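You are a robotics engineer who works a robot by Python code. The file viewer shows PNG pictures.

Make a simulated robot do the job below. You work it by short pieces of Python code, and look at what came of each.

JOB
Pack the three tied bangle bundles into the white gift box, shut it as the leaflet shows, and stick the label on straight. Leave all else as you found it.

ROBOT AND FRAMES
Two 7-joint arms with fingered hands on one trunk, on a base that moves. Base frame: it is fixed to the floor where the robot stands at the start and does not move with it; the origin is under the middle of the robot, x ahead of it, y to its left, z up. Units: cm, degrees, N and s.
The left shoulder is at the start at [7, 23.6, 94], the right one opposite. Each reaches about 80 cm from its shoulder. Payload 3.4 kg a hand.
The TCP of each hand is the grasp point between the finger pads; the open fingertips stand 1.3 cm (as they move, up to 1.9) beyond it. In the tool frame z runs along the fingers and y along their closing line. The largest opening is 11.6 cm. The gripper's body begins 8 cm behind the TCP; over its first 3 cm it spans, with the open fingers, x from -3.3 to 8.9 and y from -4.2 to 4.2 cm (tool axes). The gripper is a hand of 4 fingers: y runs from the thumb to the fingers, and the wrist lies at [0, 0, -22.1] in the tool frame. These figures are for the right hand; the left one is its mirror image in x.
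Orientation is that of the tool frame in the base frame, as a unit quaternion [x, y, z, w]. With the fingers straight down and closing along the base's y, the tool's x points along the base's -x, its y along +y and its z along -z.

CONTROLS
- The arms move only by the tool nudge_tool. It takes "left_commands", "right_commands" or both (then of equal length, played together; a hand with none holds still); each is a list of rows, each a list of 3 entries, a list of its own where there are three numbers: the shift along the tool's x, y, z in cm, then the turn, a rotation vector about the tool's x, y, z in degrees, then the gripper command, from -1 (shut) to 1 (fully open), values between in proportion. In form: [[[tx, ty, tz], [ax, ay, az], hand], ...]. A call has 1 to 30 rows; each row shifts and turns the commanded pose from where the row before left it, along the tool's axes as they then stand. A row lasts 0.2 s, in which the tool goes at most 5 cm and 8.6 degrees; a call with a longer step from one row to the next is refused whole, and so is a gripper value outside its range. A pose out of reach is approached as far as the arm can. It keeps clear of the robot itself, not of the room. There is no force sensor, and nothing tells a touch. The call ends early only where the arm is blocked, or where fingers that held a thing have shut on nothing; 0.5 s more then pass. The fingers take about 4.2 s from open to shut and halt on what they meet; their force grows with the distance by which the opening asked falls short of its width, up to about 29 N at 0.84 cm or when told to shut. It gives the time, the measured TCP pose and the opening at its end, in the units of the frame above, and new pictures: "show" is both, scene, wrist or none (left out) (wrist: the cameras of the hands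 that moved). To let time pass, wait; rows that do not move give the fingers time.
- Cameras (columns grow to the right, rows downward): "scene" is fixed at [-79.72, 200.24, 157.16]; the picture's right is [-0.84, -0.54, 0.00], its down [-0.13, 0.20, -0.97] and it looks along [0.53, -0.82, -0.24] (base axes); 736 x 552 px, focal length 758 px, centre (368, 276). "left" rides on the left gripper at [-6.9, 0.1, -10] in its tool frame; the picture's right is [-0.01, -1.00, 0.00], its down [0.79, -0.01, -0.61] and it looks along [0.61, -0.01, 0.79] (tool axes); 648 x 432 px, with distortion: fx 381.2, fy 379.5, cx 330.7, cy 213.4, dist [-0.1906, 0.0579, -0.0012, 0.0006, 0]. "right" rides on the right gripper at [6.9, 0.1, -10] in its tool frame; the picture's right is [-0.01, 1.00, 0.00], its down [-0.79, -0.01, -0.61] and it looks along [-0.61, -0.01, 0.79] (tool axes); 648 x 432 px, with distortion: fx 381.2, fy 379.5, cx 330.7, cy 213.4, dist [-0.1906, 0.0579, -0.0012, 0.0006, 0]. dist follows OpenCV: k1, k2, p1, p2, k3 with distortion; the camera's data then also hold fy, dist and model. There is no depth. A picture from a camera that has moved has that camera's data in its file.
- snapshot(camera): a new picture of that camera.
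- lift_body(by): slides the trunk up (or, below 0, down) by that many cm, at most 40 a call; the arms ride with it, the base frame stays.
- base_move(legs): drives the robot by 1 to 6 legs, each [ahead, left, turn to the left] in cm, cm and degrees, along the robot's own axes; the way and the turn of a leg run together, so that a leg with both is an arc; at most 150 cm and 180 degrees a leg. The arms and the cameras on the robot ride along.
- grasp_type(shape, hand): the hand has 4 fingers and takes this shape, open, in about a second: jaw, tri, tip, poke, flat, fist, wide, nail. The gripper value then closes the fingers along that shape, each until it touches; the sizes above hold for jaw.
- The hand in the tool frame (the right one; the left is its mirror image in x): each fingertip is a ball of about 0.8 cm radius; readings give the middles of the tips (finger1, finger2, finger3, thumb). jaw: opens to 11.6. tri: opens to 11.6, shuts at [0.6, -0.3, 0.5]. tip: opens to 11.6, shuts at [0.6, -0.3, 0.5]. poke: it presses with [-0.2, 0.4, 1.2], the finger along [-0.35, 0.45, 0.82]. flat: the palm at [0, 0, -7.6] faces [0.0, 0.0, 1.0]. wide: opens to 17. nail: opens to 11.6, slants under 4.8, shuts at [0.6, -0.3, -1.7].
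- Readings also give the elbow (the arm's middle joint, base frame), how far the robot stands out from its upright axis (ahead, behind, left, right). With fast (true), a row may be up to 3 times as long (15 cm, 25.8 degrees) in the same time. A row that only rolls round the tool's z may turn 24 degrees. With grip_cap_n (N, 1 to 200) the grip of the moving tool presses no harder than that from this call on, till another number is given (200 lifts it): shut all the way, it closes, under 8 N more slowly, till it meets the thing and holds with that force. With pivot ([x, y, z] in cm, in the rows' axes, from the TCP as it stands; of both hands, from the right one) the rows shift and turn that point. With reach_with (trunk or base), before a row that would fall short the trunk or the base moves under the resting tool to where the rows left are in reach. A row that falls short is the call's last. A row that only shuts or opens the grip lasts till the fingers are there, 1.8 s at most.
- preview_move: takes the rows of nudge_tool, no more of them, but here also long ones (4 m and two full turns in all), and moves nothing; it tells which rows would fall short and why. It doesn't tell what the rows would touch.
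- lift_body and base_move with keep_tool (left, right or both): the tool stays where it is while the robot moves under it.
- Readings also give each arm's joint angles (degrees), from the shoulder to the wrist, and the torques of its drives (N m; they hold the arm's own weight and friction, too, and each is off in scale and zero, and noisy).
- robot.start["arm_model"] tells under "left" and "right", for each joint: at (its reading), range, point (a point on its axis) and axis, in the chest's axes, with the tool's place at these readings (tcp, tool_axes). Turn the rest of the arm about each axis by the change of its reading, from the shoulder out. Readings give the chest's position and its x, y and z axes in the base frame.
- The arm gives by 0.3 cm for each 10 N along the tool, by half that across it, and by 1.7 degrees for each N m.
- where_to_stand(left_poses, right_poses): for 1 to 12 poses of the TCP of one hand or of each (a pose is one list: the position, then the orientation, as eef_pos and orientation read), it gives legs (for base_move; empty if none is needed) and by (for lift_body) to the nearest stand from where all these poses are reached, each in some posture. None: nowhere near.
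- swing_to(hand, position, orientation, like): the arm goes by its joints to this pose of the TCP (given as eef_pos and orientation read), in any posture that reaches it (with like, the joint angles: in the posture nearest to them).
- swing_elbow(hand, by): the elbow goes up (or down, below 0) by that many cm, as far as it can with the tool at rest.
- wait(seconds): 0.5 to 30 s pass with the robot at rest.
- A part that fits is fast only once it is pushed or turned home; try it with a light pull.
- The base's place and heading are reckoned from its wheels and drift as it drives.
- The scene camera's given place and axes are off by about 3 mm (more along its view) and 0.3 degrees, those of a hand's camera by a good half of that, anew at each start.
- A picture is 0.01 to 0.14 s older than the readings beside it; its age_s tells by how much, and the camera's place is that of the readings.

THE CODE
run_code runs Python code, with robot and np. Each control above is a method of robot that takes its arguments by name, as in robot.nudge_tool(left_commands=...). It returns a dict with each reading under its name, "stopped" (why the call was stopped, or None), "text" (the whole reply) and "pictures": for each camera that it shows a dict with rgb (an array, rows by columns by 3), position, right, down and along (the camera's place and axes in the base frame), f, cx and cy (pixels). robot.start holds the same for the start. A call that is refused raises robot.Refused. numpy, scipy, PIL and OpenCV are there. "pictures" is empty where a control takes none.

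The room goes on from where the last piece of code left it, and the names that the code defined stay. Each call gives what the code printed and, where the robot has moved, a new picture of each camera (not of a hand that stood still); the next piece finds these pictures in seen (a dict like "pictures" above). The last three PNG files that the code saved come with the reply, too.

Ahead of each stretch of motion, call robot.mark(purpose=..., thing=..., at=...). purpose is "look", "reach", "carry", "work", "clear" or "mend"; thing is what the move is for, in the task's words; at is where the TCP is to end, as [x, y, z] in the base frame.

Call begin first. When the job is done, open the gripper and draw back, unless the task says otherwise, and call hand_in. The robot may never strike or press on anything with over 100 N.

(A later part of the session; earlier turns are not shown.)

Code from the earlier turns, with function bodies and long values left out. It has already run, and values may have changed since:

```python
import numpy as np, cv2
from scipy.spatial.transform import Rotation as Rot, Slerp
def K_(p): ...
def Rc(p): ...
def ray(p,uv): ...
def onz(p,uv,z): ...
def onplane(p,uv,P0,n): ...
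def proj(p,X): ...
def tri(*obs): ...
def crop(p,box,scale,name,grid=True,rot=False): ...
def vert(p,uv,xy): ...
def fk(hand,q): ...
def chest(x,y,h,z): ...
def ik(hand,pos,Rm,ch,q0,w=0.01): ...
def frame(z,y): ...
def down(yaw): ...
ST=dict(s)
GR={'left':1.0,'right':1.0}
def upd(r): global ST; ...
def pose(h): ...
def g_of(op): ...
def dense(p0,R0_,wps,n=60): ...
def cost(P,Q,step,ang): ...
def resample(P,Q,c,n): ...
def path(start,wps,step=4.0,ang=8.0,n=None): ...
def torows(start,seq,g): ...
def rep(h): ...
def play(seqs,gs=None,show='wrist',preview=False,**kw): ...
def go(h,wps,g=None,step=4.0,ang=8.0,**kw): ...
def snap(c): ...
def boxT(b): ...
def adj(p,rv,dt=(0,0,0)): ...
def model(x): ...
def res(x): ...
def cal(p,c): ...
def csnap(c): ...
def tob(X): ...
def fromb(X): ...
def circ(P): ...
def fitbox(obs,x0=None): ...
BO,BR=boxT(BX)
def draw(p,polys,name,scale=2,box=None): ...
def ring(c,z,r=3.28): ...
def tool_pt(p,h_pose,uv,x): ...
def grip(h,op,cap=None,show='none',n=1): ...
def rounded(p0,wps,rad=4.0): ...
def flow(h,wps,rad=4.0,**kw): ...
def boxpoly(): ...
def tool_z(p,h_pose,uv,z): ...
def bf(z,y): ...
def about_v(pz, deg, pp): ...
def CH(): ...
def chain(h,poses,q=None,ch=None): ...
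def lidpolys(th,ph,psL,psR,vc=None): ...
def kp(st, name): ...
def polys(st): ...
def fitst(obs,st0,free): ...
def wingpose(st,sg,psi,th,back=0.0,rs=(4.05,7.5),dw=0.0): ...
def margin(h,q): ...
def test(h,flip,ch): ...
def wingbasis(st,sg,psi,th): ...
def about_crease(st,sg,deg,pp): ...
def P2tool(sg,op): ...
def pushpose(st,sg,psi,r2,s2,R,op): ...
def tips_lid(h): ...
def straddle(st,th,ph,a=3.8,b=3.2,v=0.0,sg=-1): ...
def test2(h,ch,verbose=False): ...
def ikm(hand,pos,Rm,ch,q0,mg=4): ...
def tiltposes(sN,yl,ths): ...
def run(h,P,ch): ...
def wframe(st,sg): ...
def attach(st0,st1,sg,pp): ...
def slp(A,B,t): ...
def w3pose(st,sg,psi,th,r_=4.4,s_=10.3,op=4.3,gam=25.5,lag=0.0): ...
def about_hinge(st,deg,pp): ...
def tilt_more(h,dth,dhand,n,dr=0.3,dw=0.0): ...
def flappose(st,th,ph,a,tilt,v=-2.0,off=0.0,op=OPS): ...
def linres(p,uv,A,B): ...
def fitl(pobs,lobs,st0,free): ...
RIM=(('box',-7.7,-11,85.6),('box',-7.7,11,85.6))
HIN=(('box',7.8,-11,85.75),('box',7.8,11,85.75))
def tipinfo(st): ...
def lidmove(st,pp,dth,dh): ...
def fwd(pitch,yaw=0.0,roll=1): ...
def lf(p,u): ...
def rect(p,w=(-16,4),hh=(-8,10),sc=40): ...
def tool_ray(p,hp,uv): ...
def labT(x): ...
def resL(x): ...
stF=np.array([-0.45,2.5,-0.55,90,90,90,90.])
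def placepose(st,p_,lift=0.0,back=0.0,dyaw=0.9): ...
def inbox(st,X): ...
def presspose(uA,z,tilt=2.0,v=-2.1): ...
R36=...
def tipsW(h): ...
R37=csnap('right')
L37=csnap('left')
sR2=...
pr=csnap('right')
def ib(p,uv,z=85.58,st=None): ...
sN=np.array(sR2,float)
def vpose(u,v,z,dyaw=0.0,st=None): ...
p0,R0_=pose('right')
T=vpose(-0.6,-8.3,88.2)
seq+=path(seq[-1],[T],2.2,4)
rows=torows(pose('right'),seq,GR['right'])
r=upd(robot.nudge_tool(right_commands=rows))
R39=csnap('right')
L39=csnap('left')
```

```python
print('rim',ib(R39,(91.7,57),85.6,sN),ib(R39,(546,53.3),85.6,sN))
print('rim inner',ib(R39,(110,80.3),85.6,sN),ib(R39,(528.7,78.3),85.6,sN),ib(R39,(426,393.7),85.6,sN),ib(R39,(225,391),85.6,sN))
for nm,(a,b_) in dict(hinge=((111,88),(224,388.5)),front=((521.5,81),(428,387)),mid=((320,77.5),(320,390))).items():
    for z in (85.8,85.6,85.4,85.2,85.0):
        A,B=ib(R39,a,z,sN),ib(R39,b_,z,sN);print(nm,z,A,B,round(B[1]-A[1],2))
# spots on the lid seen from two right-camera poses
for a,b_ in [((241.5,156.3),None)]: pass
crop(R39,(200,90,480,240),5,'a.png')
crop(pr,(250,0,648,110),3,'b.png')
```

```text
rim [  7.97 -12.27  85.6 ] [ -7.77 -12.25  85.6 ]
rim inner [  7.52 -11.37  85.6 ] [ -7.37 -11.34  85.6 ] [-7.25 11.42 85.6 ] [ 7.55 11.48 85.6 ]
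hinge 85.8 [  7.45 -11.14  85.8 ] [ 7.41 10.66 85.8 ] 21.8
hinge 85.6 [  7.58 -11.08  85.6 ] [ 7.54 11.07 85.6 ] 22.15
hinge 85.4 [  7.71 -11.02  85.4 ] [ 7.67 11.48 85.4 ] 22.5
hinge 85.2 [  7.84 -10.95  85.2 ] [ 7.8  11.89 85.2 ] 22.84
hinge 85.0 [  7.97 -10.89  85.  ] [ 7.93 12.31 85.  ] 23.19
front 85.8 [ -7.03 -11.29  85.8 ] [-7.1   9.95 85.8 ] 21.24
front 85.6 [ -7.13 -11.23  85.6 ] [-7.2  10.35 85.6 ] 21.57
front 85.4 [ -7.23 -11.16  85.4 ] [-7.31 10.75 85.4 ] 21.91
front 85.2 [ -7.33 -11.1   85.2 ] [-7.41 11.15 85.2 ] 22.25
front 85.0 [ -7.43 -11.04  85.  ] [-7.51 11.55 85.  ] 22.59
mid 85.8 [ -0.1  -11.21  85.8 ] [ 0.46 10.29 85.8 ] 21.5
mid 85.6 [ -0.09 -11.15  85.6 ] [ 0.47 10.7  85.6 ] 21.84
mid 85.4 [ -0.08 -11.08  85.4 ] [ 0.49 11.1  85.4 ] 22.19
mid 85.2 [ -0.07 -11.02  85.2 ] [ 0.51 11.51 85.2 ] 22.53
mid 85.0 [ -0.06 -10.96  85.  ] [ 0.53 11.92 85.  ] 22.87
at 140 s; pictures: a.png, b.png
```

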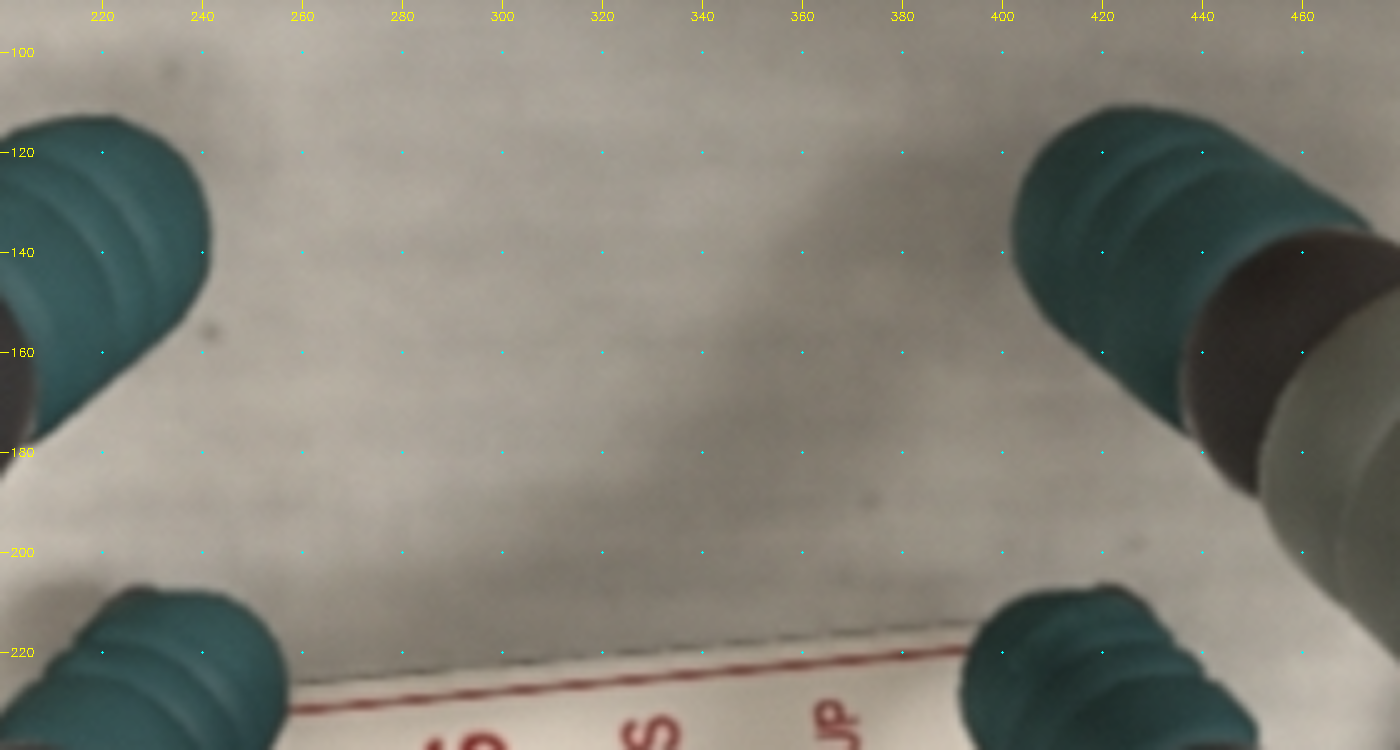

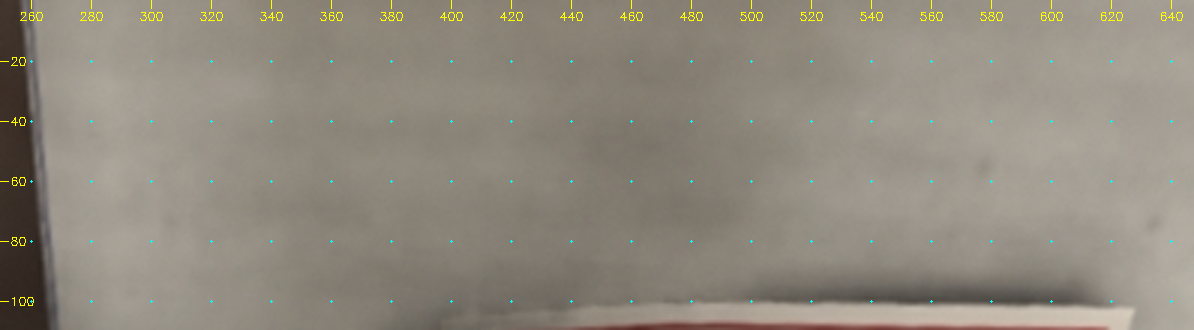

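```python
sN[:3]=[-0.44,2.77,-0.4]
lidz=lambda u:85.41+0.025*u
def onlid(p,uv,st=None,dz=0.04):
    st=sN if st is None else st
    z=85.4
    for _ in range(4): X=inbox(st,onz(p,uv,z));z=lidz(X[0])+dz
    return X
for n,uv in dict(farL=(265.7,300),nearL=(411.5,288),bFL=(269.8,296),bNL=(407,285),bR1=(258,231.5),bR2=(392,219),bF=(252,242),eR1=(258,226),eR2=(390,214)).items(): print(n,onlid(R39,uv))
for n,uv in dict(farL=(314.5,254.5),farR=(321,294.3),nearR=(236,321.3),bFL=(311.8,257.8),bFR=(317.7,293),bNR=(238.5,318.8)).items(): print(n,onlid(L39,uv))
p_,R_=pose('right')
for nm,a,b_ in [('B nail',(227.5,208),(325.5,316)),('A nail',(421,207.5),(243.5,339.5)),('farL',(269.8,296),(311.8,257.8)),('spot',(426.5,198),(259,323.5))]:
    X,e=tri((R39,a),(L39,b_));print(nm,inbox(sN,X),e,R_.T@(X-p_))
print(ST['right_fingertips'])
X,e=tri((R39,(426.5,198)),(pr,(634,74)));print('spot by right',inbox(sN,X),e)
X,e=tri((R39,(373.5,189.5)),(pr,(577,55.5)));print('spot by right',inbox(sN,X),e)
crop(L39,(225,300,365,390),10,'a.png')
crop(L37,(330,55,400,195),7,'b.png')
```

```text
farL [ 2.97  0.59 85.52]
nearL [-4.67 -0.23 85.33]
bFL [ 2.71  0.26 85.52]
bNL [-4.4  -0.48 85.34]
bR1 [ 2.74 -4.22 85.52]
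bR2 [-3.2  -4.86 85.37]
bF [ 3.1  -3.58 85.53]
eR1 [ 2.7  -4.54 85.52]
eR2 [-3.09 -5.13 85.37]
farL [ 2.81  0.12 85.52]
farR [ 3.33 -4.91 85.53]
nearR [-4.32 -5.51 85.34]
bFL [ 2.58 -0.17 85.51]
bFR [ 3.03 -4.62 85.53]
bNR [-4.07 -5.26 85.35]
B nail [ 3.35 -6.52 86.79] [0.08, 0.08] [-1.73 -3.77  1.61]
A nail [-4.08 -6.47 86.67] [0.04, 0.04] [-1.76  3.66  1.6 ]
farL [ 2.59  0.01 85.7 ] [0.07, 0.07] [-8.25 -2.97  2.75]
spot [-3.42 -6.31 85.91] [0.97, 0.97] [-1.91  3.02  2.37]
[[1.89, 3.3, 0.47], [-1.87, 3.32, 0.49], [-1.92, -3.25, 0.56], [1.76, -3.26, 0.55]]
spot by right [-4.46 -6.21 85.57] [0.06, 0.06]
spot by right [-2.23 -6.64 85.6 ] [0.07, 0.07]
at 140 s; pictures: a.png, b.png
```

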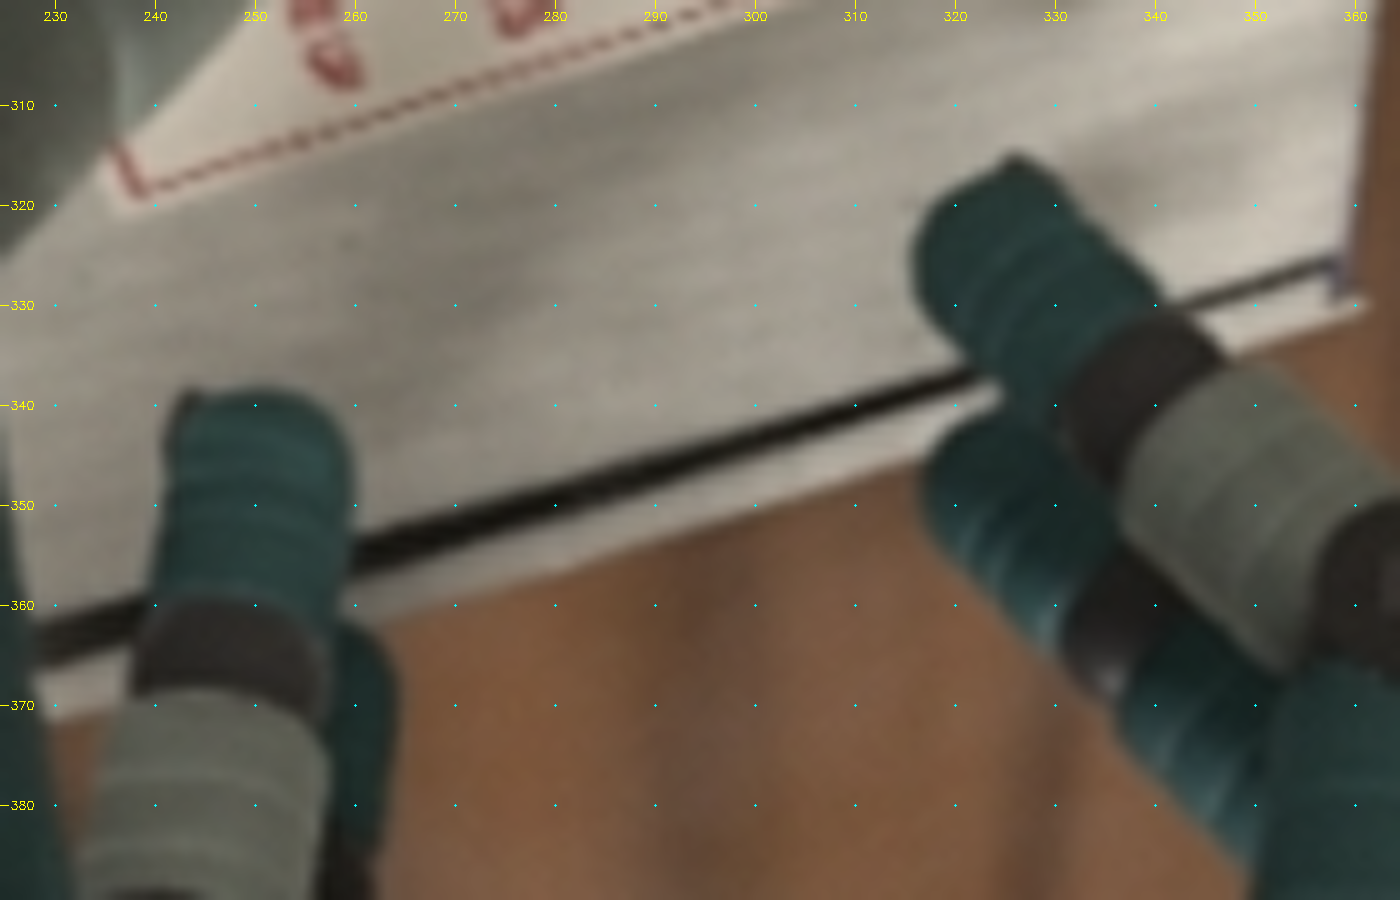

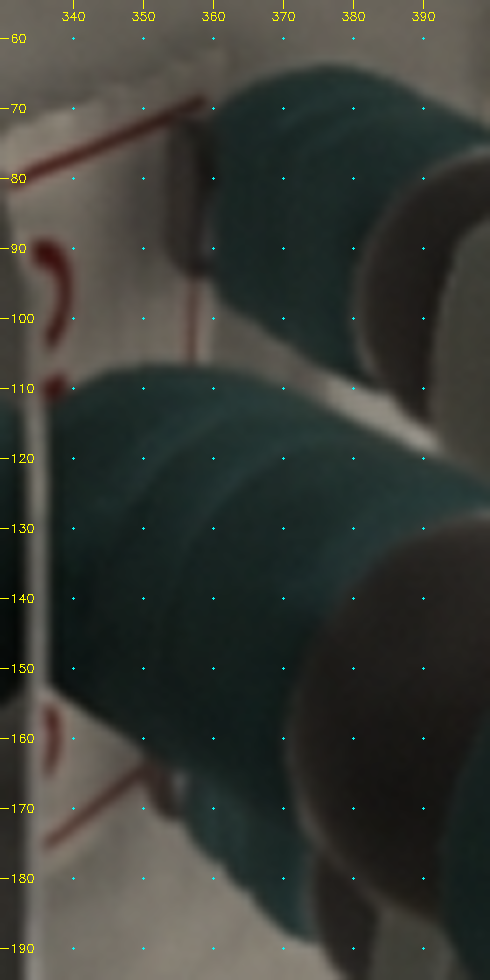

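```python
def npose(u,v,depth,tilt=1.8,roll=3.0,st=None):
    # point between the two inner fingertips at (u,v); depth = how far the nails are asked under the lid's top
    st=sN if st is None else st
    t=np.radians(tilt)
    R=Rot.from_euler('z',st[2],degrees=True).as_matrix()@bf([np.sin(t),-np.sin(np.radians(roll)),-np.cos(t)],[-1,0,0])
    return kp(st,('box',u,v,lidz(u)+1.25-depth))-R@[-1.9,0,.5],R
TR=npose(-0.45,-6.1,0.1)
print([inbox(sN,TR[0]+TR[1]@np.array(x)) for x in [(1.9,2.6,.5),(-1.9,2.6,.5),(-1.9,-2.6,.5),(1.9,-2.6,.5)]])
RLs=fwd(68,0)
TL=(kp(sN,('box',1.0,8.1,87.5)),RLs)
sl_=path(pose('left'),rounded(pose('left'),[(TL[0]+[0,0,3.2],RLs),(TL[0]+[0,0,1.0],RLs)],2.0),3.2,8)
sl_+=[(TL[0]+[0,0,.4],RLs),TL,TL]
n=len(sl_)
sr_=path(pose('right'),[(TR[0]+[0,0,.5],TR[1])],n=n-2)+[(TR[0]+[0,0,.22],TR[1]),TR]
pv=play({'left':sl_,'right':sr_},{'right':g_of(3.6)},preview=True)
tl0=np.array(ST['left_joint torques']);tr0=np.array(ST['right_joint torques'])
if 'fall' not in pv['text']:
    robot.mark(purpose='mend',thing='label',at=list(map(float,TR[0])))
    r=play({'left':sl_,'right':sr_},{'right':g_of(3.6)},show='none')
    print(r['stopped'],[inbox(sN,x) for x in tipsW('right')],[inbox(sN,x) for x in tipsW('left')])
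    print(tl0,ST['left_joint torques'],tr0,ST['right_joint torques'])
    R40=csnap('right');L40=csnap('left')
    crop(R40,(180,150,520,370),4,'a.png')
```

```text
[array([-3.05, -9.9 , 86.67]), array([-3.05, -6.1 , 86.47]), array([ 2.15, -6.1 , 86.63]), array([ 2.15, -9.89, 86.83])]
7 rows; every row is in reach
left fingertips at the last pose, as now bent (base frame): [[62.5, -11.5, 86.7], [63.4, -15.2, 86.6], [66.1, -14.6, 87.7], [65.4, -10.9, 87.9]]
right fingertips at the last pose, as now bent (base frame): [[63.0, -31.7, 86.4], [62.3, -28.0, 86.2], [68.6, -26.7, 86.3], [69.5, -30.3, 86.5]]
left pos [ 64.25 -13.05  87.59] z [ 0.37  0.08 -0.93] y [-0.91 -0.19 -0.38] open 1.6 q [96.9, 26.4, -103.1, 117.4, -111.9, 79.5, 95.3] elb [47.55, 13.81, 114.31]
   err [-0.02  0.04  0.09] 0.37 rows 7 t 142.3
right pos [ 65.84 -29.12  87.06] z [ 0.04 -0.04 -1.  ] y [-0.98 -0.2  -0.03] open 3.47 q [82.9, 40.9, -87.1, 113.0, -98.2, 92.7, 71.9] elb [58.21, -58.02, 109.6]
   err [-0.11  0.02 -0.09] 0.26 rows 7 t 142.3
None [array([-3.22, -9.85, 86.61]), array([-2.95, -6.02, 86.4 ]), array([ 1.98, -5.98, 86.45]), array([ 2.02, -9.79, 86.71])] [array([-0.34, 10.  , 86.59]), array([-0.22,  6.2 , 86.53]), array([ 2.59,  6.23, 87.65]), array([ 2.6 ,  9.99, 87.83])]
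[ 9.95 -0.2   5.14 -0.92 -0.43  0.08 -0.04] [10.91, 0.63, 5.27, -0.54, -0.34, 0.06, -0.15] [10.51  0.05  7.01 -0.25  0.03  0.14  0.07] [8.73, 1.41, 5.78, -0.23, -0.03, 0.28, 0.07]
at 142 s; pictures: scene, right, left, a.png
```

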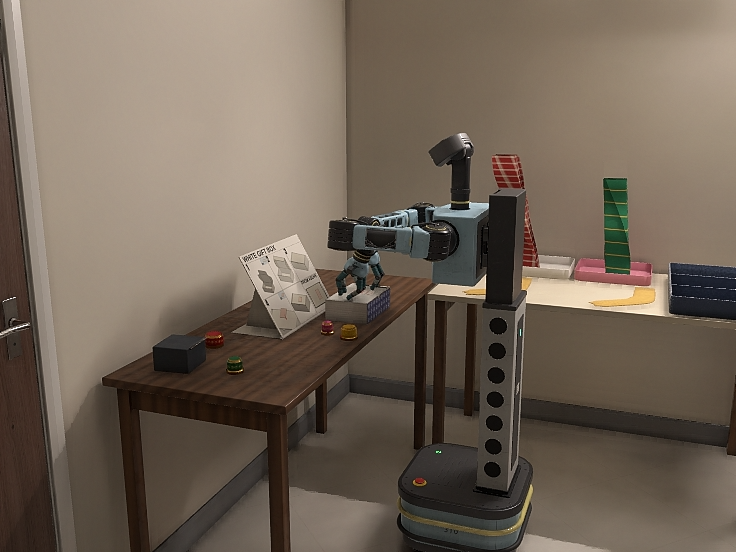

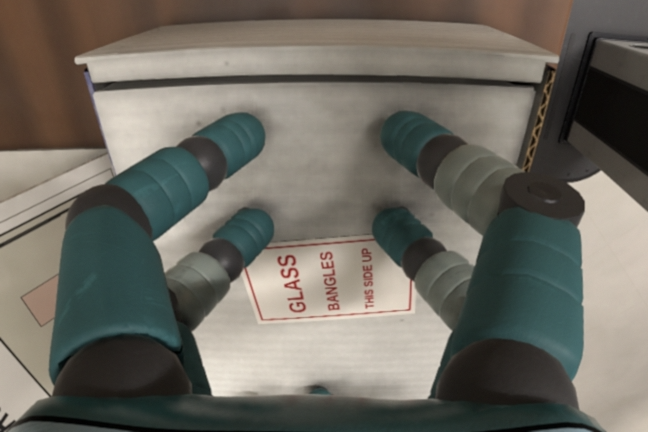

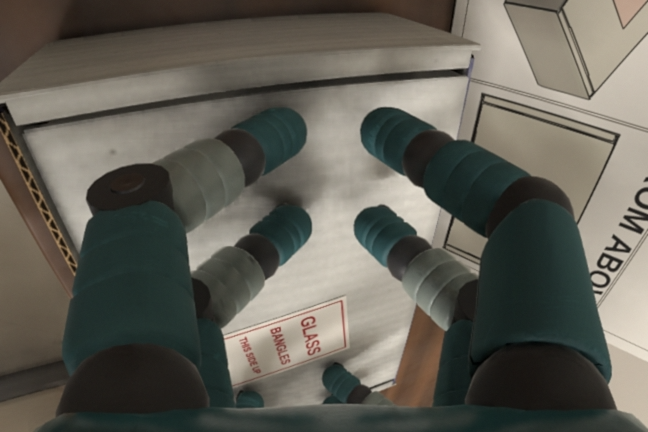

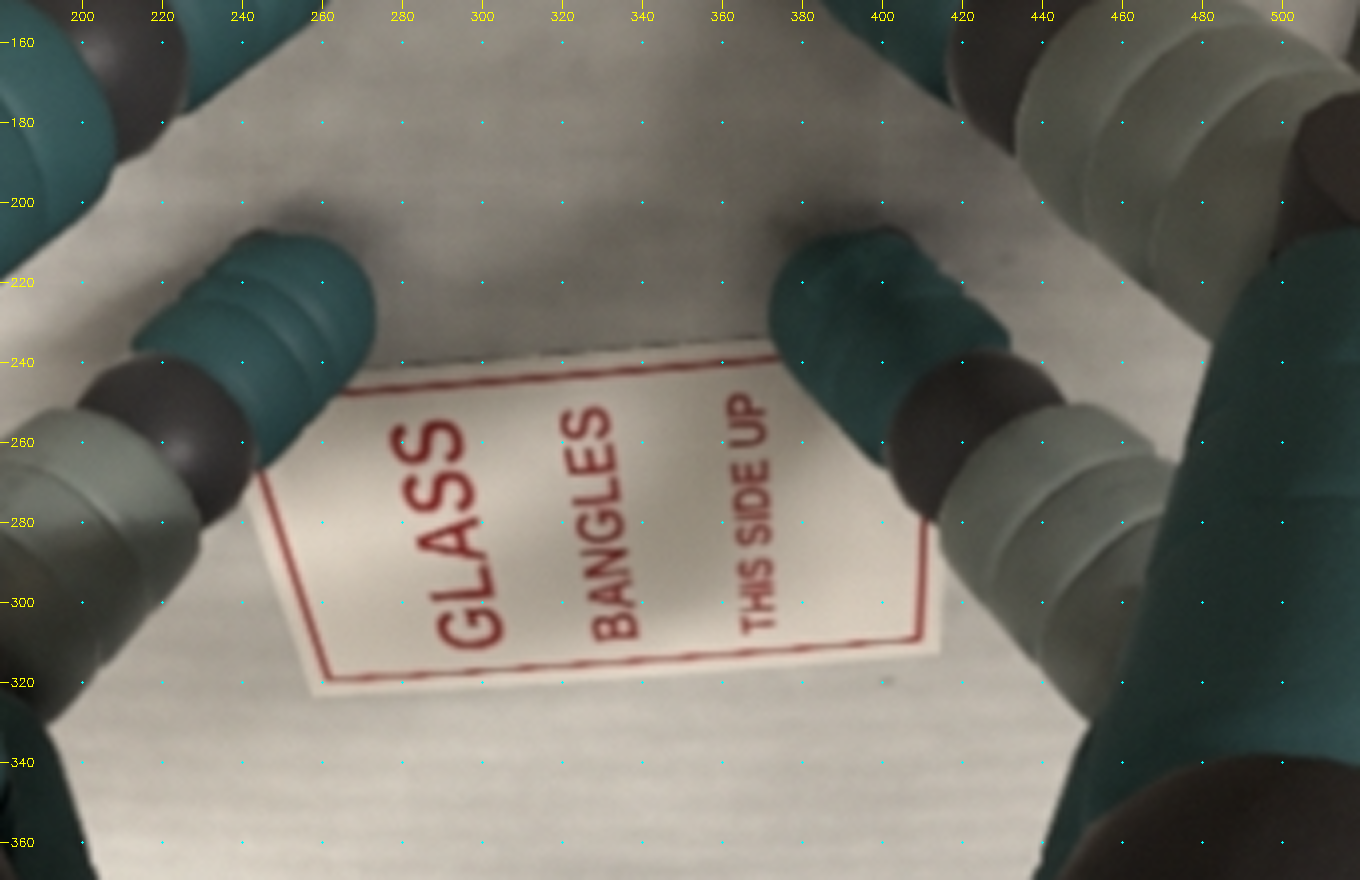

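```python
crop(L40,(210,280,410,420),7,'a.png')
crop(L40,(220,150,420,280),6,'b.png')
crop(R40,(480,30,600,130),8,'c.png')
for n,uv in dict(bFL=(261.5,319.3),bNL=(409,309),bR1=(268,247.7),bR2=(372,239),spot=(430.5,214),spot2=(401,319.5),nailA=(401,207),nailB=(245,208)).items(): print(n,onlid(R40,uv))
print('R39 spots',onlid(R39,(426.5,198)),onlid(R39,(399.5,294.7)))
print('rim',ib(R40,(73.5,59),85.6,sN),ib(R40,(559,56.5),85.6,sN))
for nm,a,b_ in [('bFL',(261.5,319.3),(343.5,298.5))]:
    X,e=tri((R40,a),(L40,b_));print(nm,inbox(sN,X),e)
print(ST['right_fingertips'],ST['left_fingertips'])
```

```text
bFL [ 2.72  0.04 85.52]
bNL [-4.36 -0.71 85.34]
bR1 [ 1.91 -4.52 85.5 ]
bR2 [-2.33 -4.98 85.39]
spot [-4.54 -6.2  85.34]
spot2 [-4.06  0.05 85.35]
nailA [-3.35 -6.53 85.37]
nailB [ 2.61 -6.5  85.52]
R39 spots [-4.57 -5.97 85.34] [-4.1   0.28 85.35]
rim [  7.82 -12.43  85.6 ] [ -7.85 -12.43  85.6 ]
bFL [ 2.74 -0.   85.56] [0.02, 0.02]
[[1.89, 2.66, 0.47], [-1.95, 2.39, 0.5], [-1.98, -2.54, 0.58], [1.84, -2.58, 0.51]] [[-1.88, 1.59, 0.43], [1.92, 1.54, 0.52], [1.93, -1.48, 0.54], [-1.83, -1.61, 0.39]]
at 142 s; pictures: a.png, b.png, c.png
```

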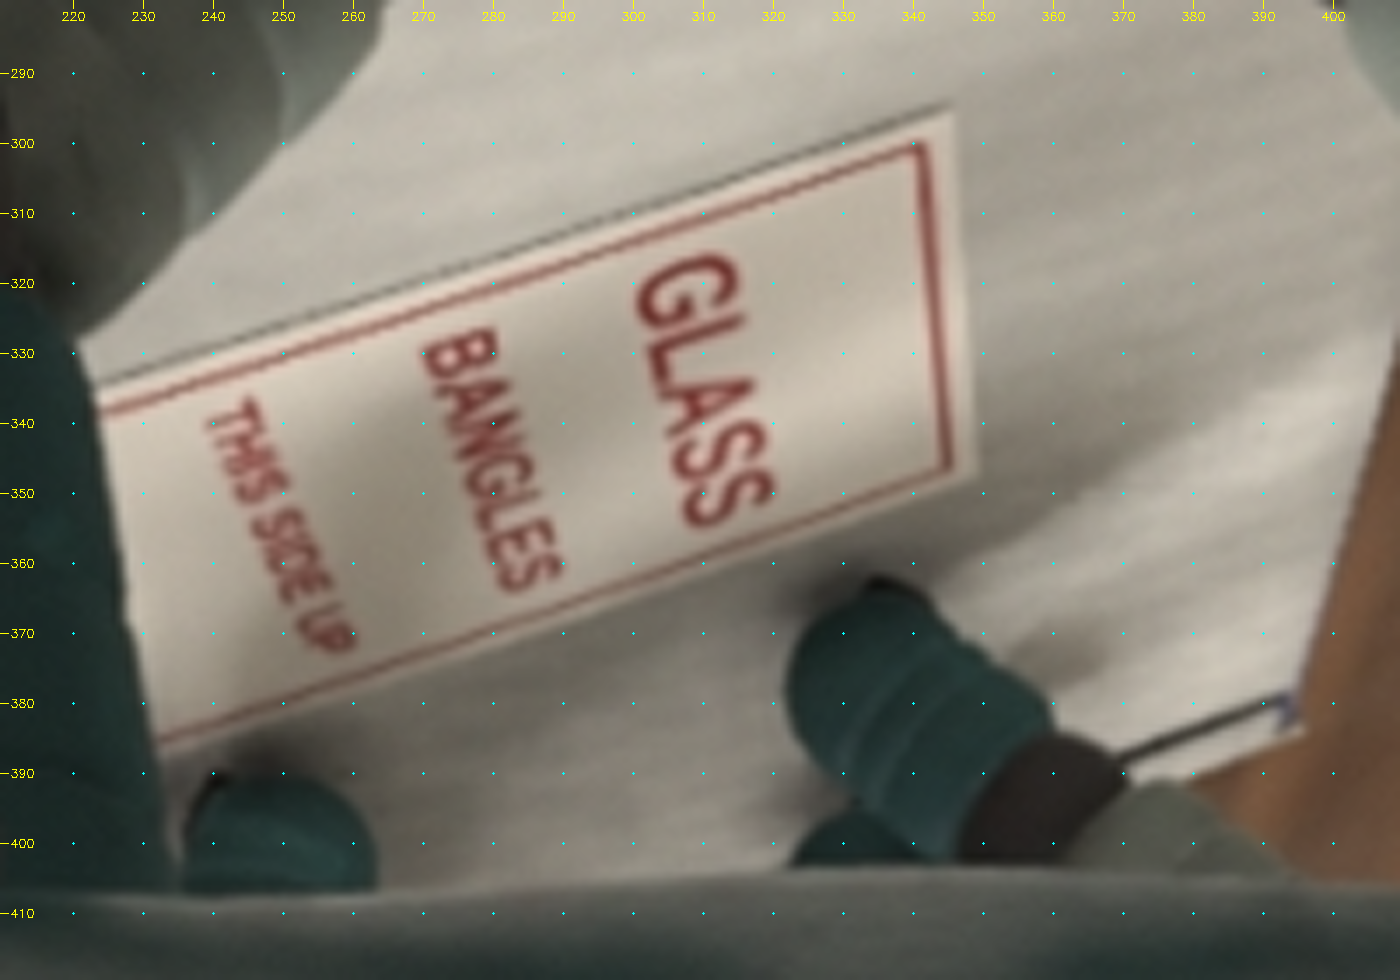

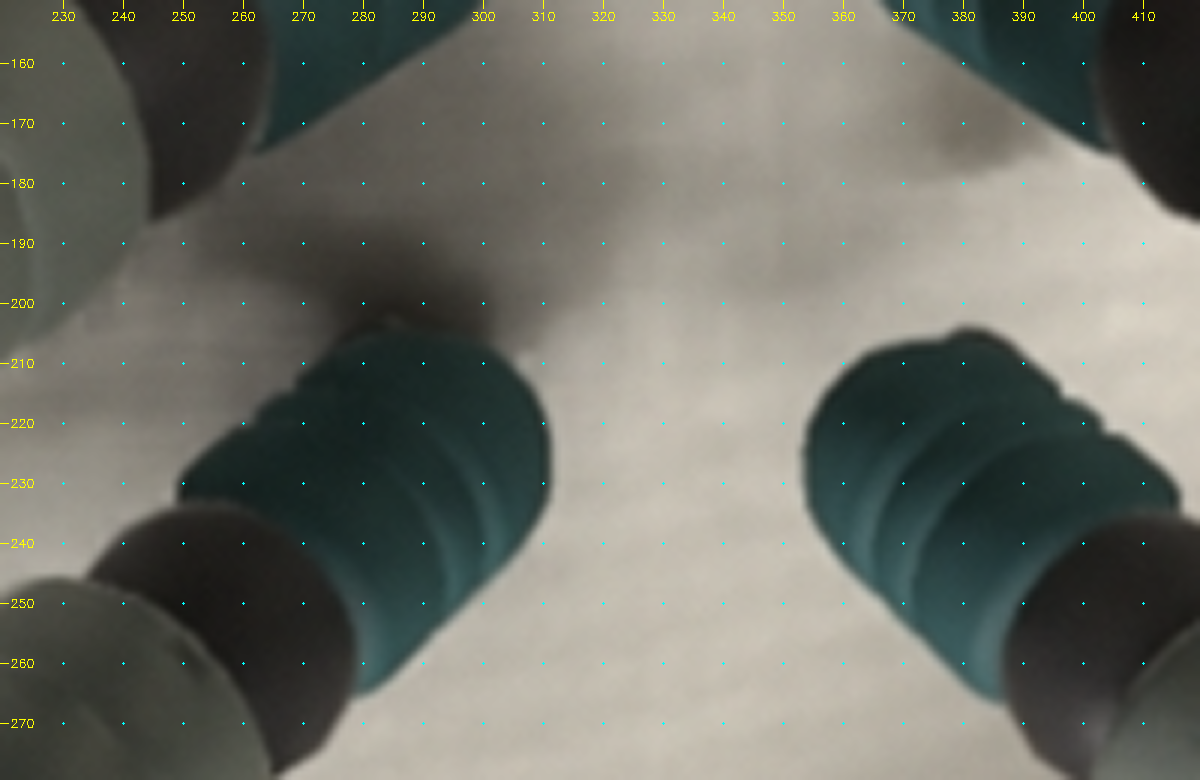

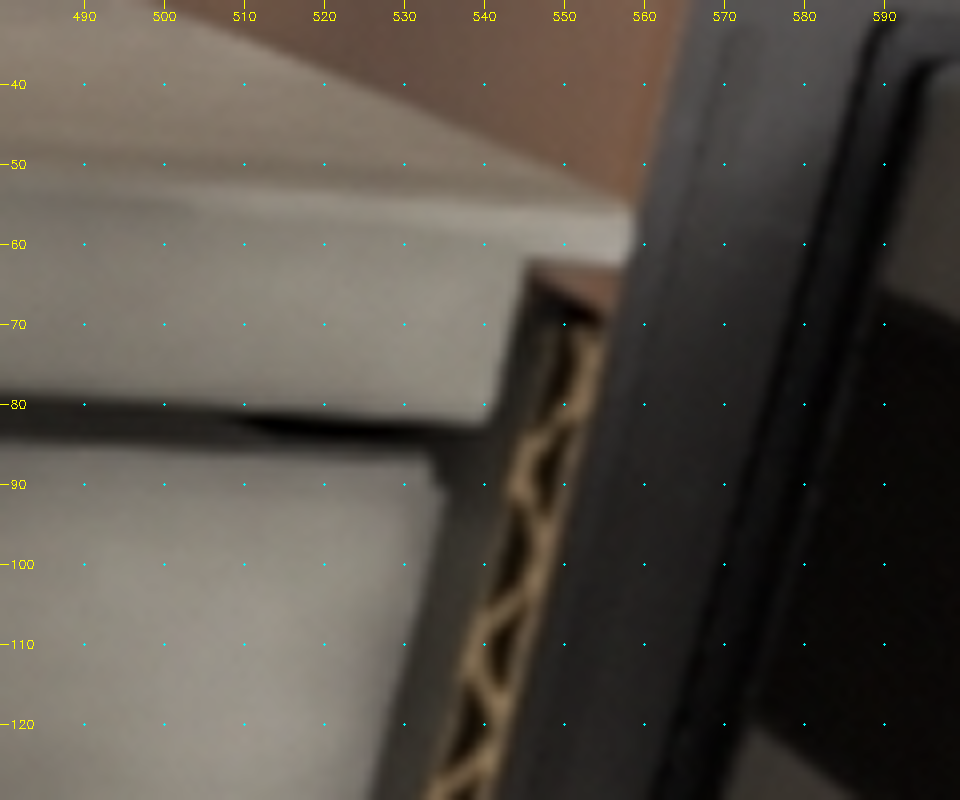

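```python
for n,uv in dict(nailA=(241,389.5),nailB=(335,362),bFL=(341,300),bFR=(344.7,346.5),bR=(236,384.5),eR=(240,386),bL=(226,337.5),lnail=(284,203)).items(): print(n,onlid(L40,uv,dz=0.0 if 'nail' in n else .06))
print(inbox(sN,L40['position']),inbox(sN,R40['position']))
for nm,a,b_ in [('bFL',(261.5,319.3),(341,300)),('nA',(401,206),(241,389.5)),('nB',(245,207),(335,362))]:
    X,e=tri((R40,a),(L40,b_));print(nm,inbox(sN,X),e)
```

```text
nailA [-3.3  -5.96 85.33]
nailB [ 2.53 -6.09 85.47]
bFL [ 2.64 -0.11 85.54]
bFR [ 3.07 -4.56 85.55]
bR [-3.48 -5.14 85.38]
eR [-3.29 -5.43 85.39]
bL [-3.26 -0.59 85.39]
lnail [ 0.08  6.49 85.41]
[-2.92 14.84 96.77] [ -1.06 -14.48  97.47]
bFL [ 2.66 -0.06 85.58] [0.04, 0.04]
nA [-3.35 -6.4  85.09] [0.04, 0.04]
nB [ 2.64 -6.41 85.31] [0.03, 0.03]
at 142 s; pictures: none, as the robot has not moved
```

```python
pl0,Rl0=pose('left');pr0,Rr0=pose('right')
V=kp(sN,('box',0,1,0))-kp(sN,('box',0,0,0));U=kp(sN,('box',1,0,0))-kp(sN,('box',0,0,0));Z=np.array([0,0,1.])
sl_=[(pl0-Z*d,Rl0) for d in (.2,.35,.35,.35,.35,.35)]
sr_=[(pr0-Z*d+V*s,Rr0) for d,s in ((0,0),(.08,0),(.08,.2),(.08,.45),(.08,.7),(.08,.95))]
robot.mark(purpose='mend',thing='label',at=list(map(float,sr_[-1][0])))
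r=play({'left':sl_,'right':sr_},show='none')
print(r['stopped'],[inbox(sN,x) for x in tipsW('right')],[inbox(sN,x) for x in tipsW('left')])
print(ST['left_joint torques'],ST['right_joint torques'])
R41=csnap('right');L41=csnap('left')
crop(R41,(180,150,520,370),4,'a.png')
crop(L41,(210,280,410,420),7,'b.png')
```

```text
left pos [ 64.3  -13.04  87.56] z [ 0.37  0.08 -0.93] y [-0.91 -0.19 -0.38] open 1.6 q [96.6, 26.2, -103.3, 117.2, -112.2, 79.3, 95.4] elb [47.41, 13.72, 114.1]
   err [0.05 0.01 0.32] 0.16 rows 6 t 144.1
right pos [ 65.61 -28.52  87.18] z [ 0.04 -0.04 -1.  ] y [-0.98 -0.2  -0.03] open 3.5 q [82.9, 39.2, -87.1, 112.1, -98.2, 92.9, 72.5] elb [58.51, -57.29, 109.24]
   err [-0.05 -0.33  0.2 ] 0.0 rows 6 t 144.1
None [array([-3.33, -9.22, 86.73]), array([-3.26, -5.37, 86.52]), array([ 1.87, -5.35, 86.57]), array([ 1.91, -9.16, 86.83])] [array([-0.12, 10.04, 86.69]), array([-0.17,  6.25, 86.64]), array([ 2.64,  6.23, 87.62]), array([ 2.65,  9.99, 87.81])]
[9.78, 0.29, 4.37, -0.11, -0.15, -0.27, -0.04] [8.08, -2.59, 5.5, 0.08, 0.26, -1.95, 0.17]
at 144 s; pictures: scene, right, a.png, b.png
```

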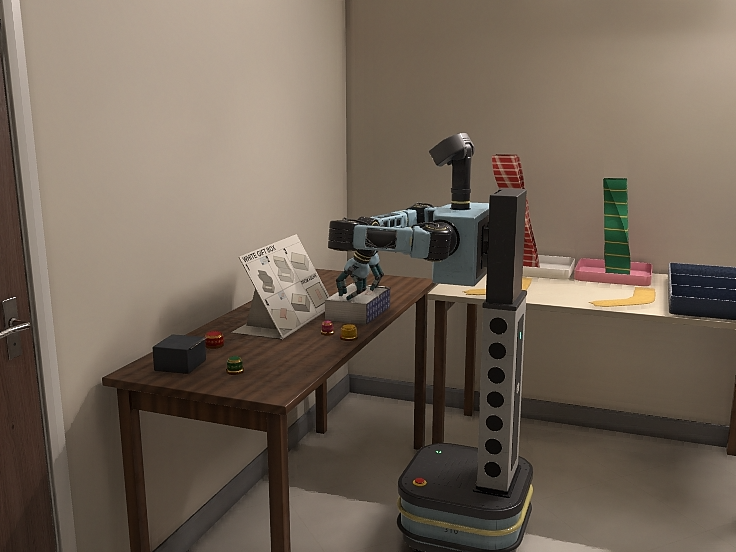

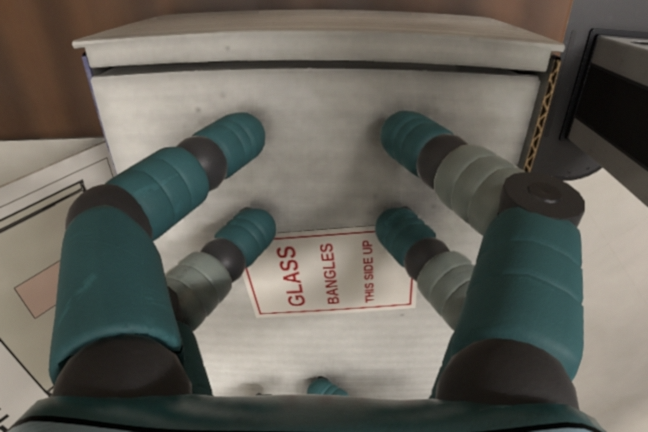

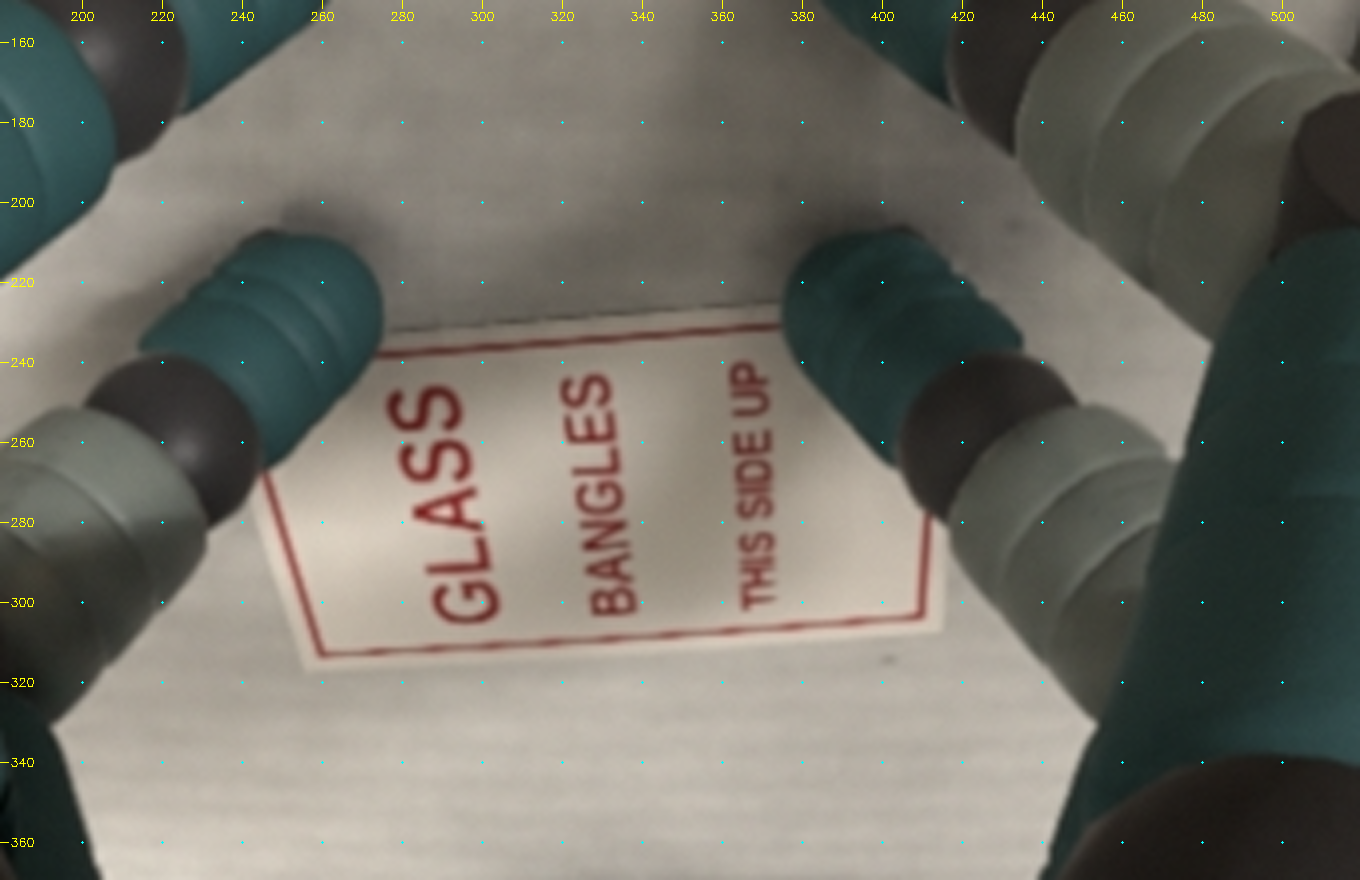

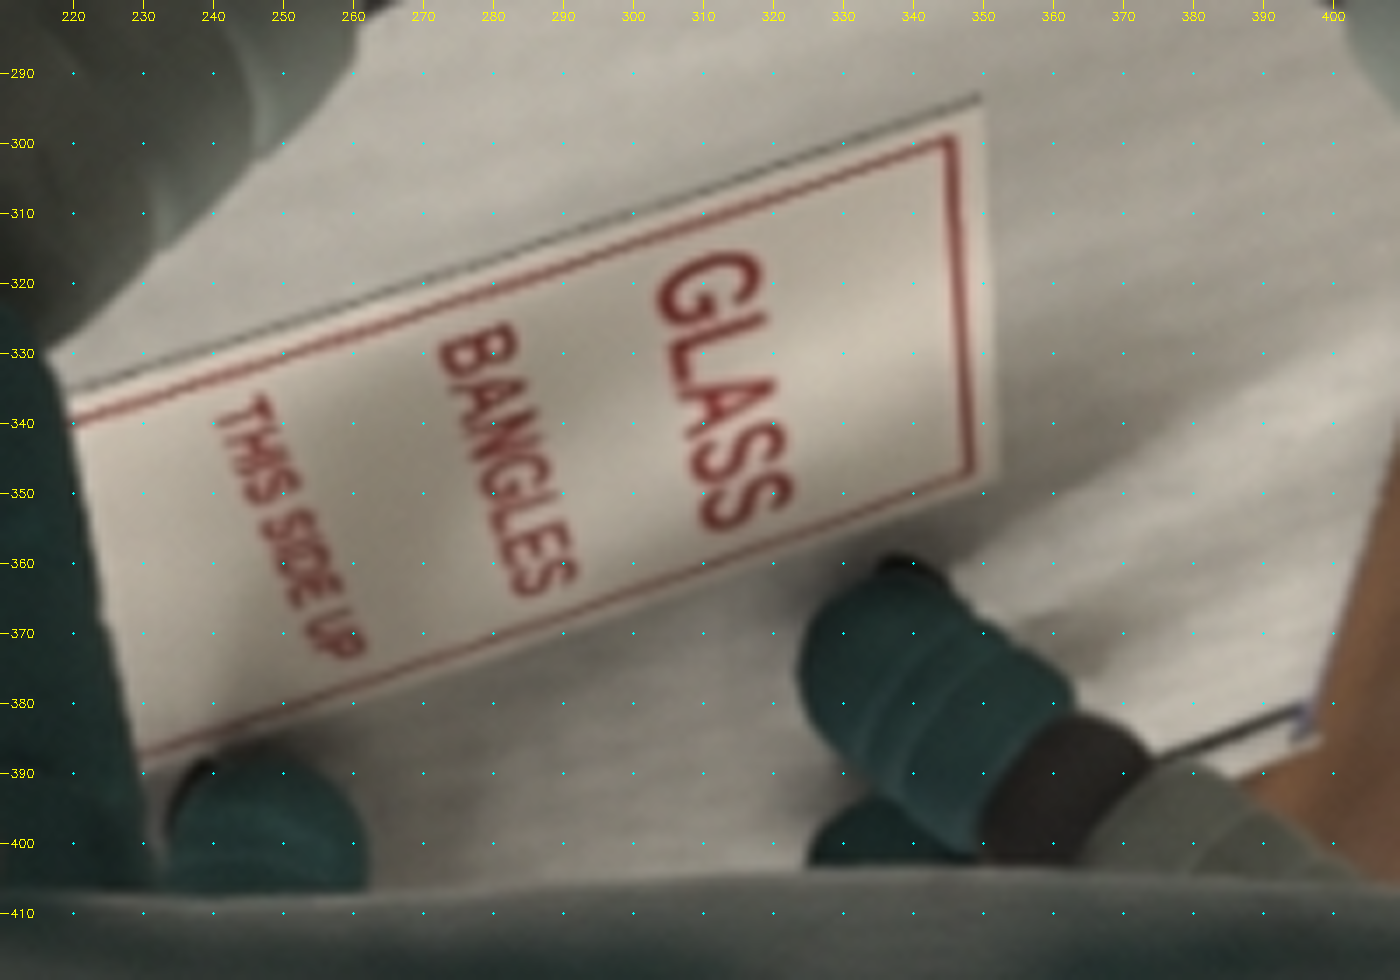

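```python
for n,uv in dict(nailA=(239,388),nailB=(337,358.5),bFL=(345,299),bFR=(348,347),bR=(236,386),eR=(240,387.3),bL=(222,339.5)).items(): print(n,onlid(L41,uv,dz=0.0 if 'nail' in n else .06))
for n,uv in dict(bFL=(259.8,313),bNL=(409.7,303.7),bR1=(276,238),bR2=(373,231),spot=(433,205.5),spot2=(401.5,314.5),nailA=(403,207),nailB=(247,208)).items(): print(n,onlid(R41,uv))
print('rim',ib(R41,(71.5,41.5),85.6,sN),ib(R41,(565,45),85.6,sN))
crop(L41,(222,365,282,410),20,'a.png')
crop(L40,(222,365,282,410),20,'b.png')
print(ST['right_fingertips'])
```

```text
nailA [-3.48 -5.13 85.32]
nailB [ 2.35 -5.13 85.47]
bFL [ 2.56  0.3  85.53]
bFR [ 2.97 -4.15 85.54]
bR [-3.6  -4.72 85.38]
eR [-3.41 -4.98 85.38]
bL [-3.56 -0.25 85.38]
bFL [ 2.84  0.29 85.52]
bNL [-4.28 -0.39 85.34]
bR1 [ 1.63 -4.33 85.49]
bR2 [-2.27 -4.7  85.39]
spot [-4.51 -5.92 85.34]
spot2 [-3.98  0.37 85.35]
nailA [-3.35 -5.85 85.37]
nailB [ 2.64 -5.8  85.52]
rim [  7.86 -12.31  85.6 ] [ -7.88 -12.15  85.6 ]
[[1.89, 2.66, 0.47], [-1.96, 2.59, 0.49], [-1.98, -2.54, 0.58], [1.84, -2.58, 0.51]]
at 144 s; pictures: a.png, b.png
```

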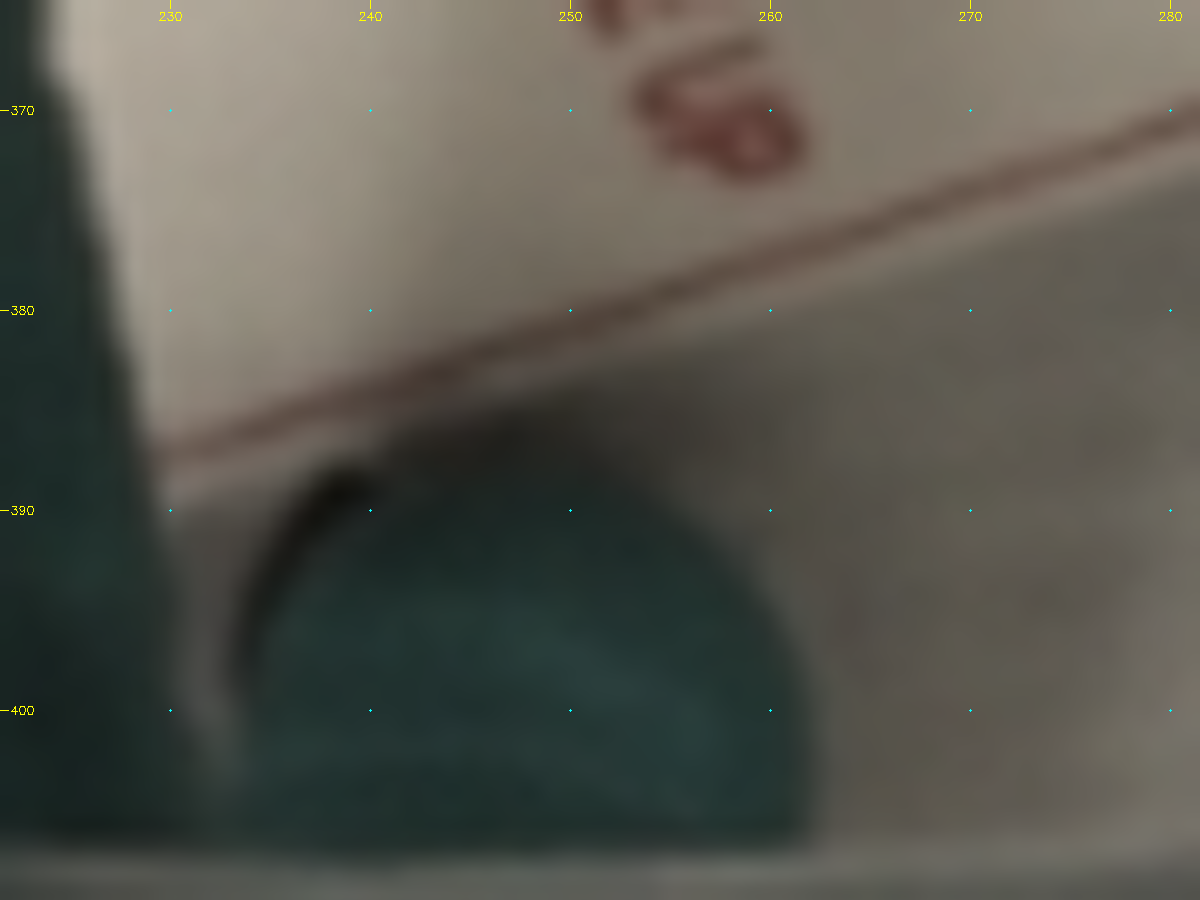

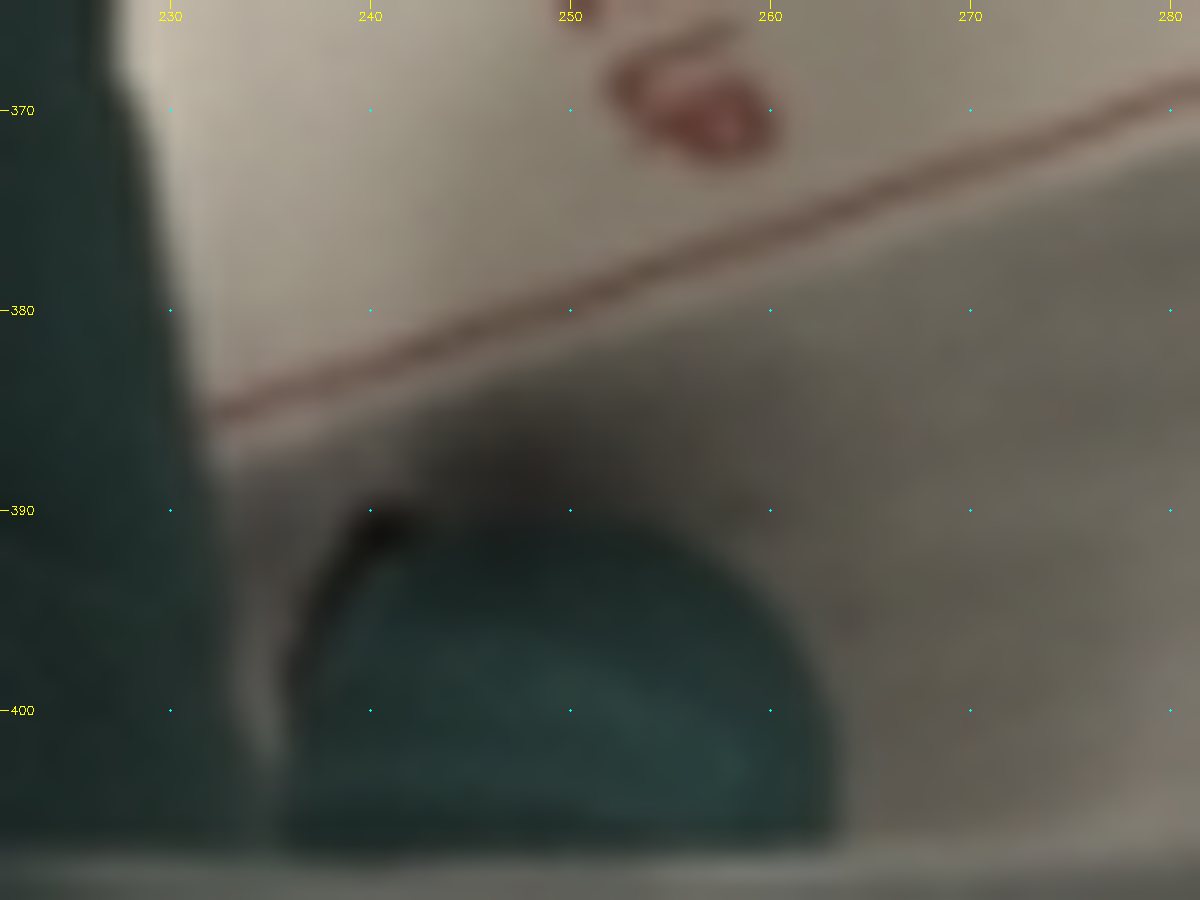

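```python
def force(h,tau0,pt=(-1.9,1.5,1.7),tau=None,q=None):
    q=np.array(ST[h+'_joint angles'] if q is None else q,float);tau=np.array(ST[h+'_joint torques'] if tau is None else tau)
    P=lambda q:(lambda p,R,_:p+R@np.array(pt))(*fk(h,q))
    J=np.array([(P(q+np.eye(7)[i]*.01)-P(q))/np.radians(.01)/100 for i in range(7)])
    J=J@CH()[1].T@BR
    w=np.array([1,1,1,1,2.5,2.5,2.5])
    F,res,_,_=np.linalg.lstsq(J*w[:,None],(tau-tau0)*w,rcond=None)
    print(h,'force by hand (u,v,z)',F,'res',(tau-tau0-J@F));return F,J
F,J=force('right',tr0);print(J)
force('right',tr0,tau=[8.73,1.41,5.78,-0.23,-0.03,0.28,0.07])
force('left',np.array([10.91,0.63,5.27,-0.54,-0.34,0.06,-0.15]),pt=(0,2,1.6));
```

```text
right force by hand (u,v,z) [ 1.59  8.54 -9.25] res [ 0.29  0.14 -0.31 -0.08  0.06 -0.07 -0.06]
[[ 0.27 -0.    0.34]
 [ 0.13 -0.37 -0.02]
 [ 0.18  0.17  0.32]
 [-0.28  0.13  0.03]
 [-0.23  0.07  0.01]
 [-0.07 -0.23 -0.  ]
 [ 0.02  0.01 -0.  ]]
right force by hand (u,v,z) [-0.03 -1.14 -4.28] res [-0.32  0.87  0.34  0.29  0.05 -0.14  0.02]
left force by hand (u,v,z) [-0.04 -1.2  -3.33] res [ 0.07  0.13 -0.1   0.22 -0.03 -0.02  0.09]
at 144 s; pictures: none, as the robot has not moved
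```

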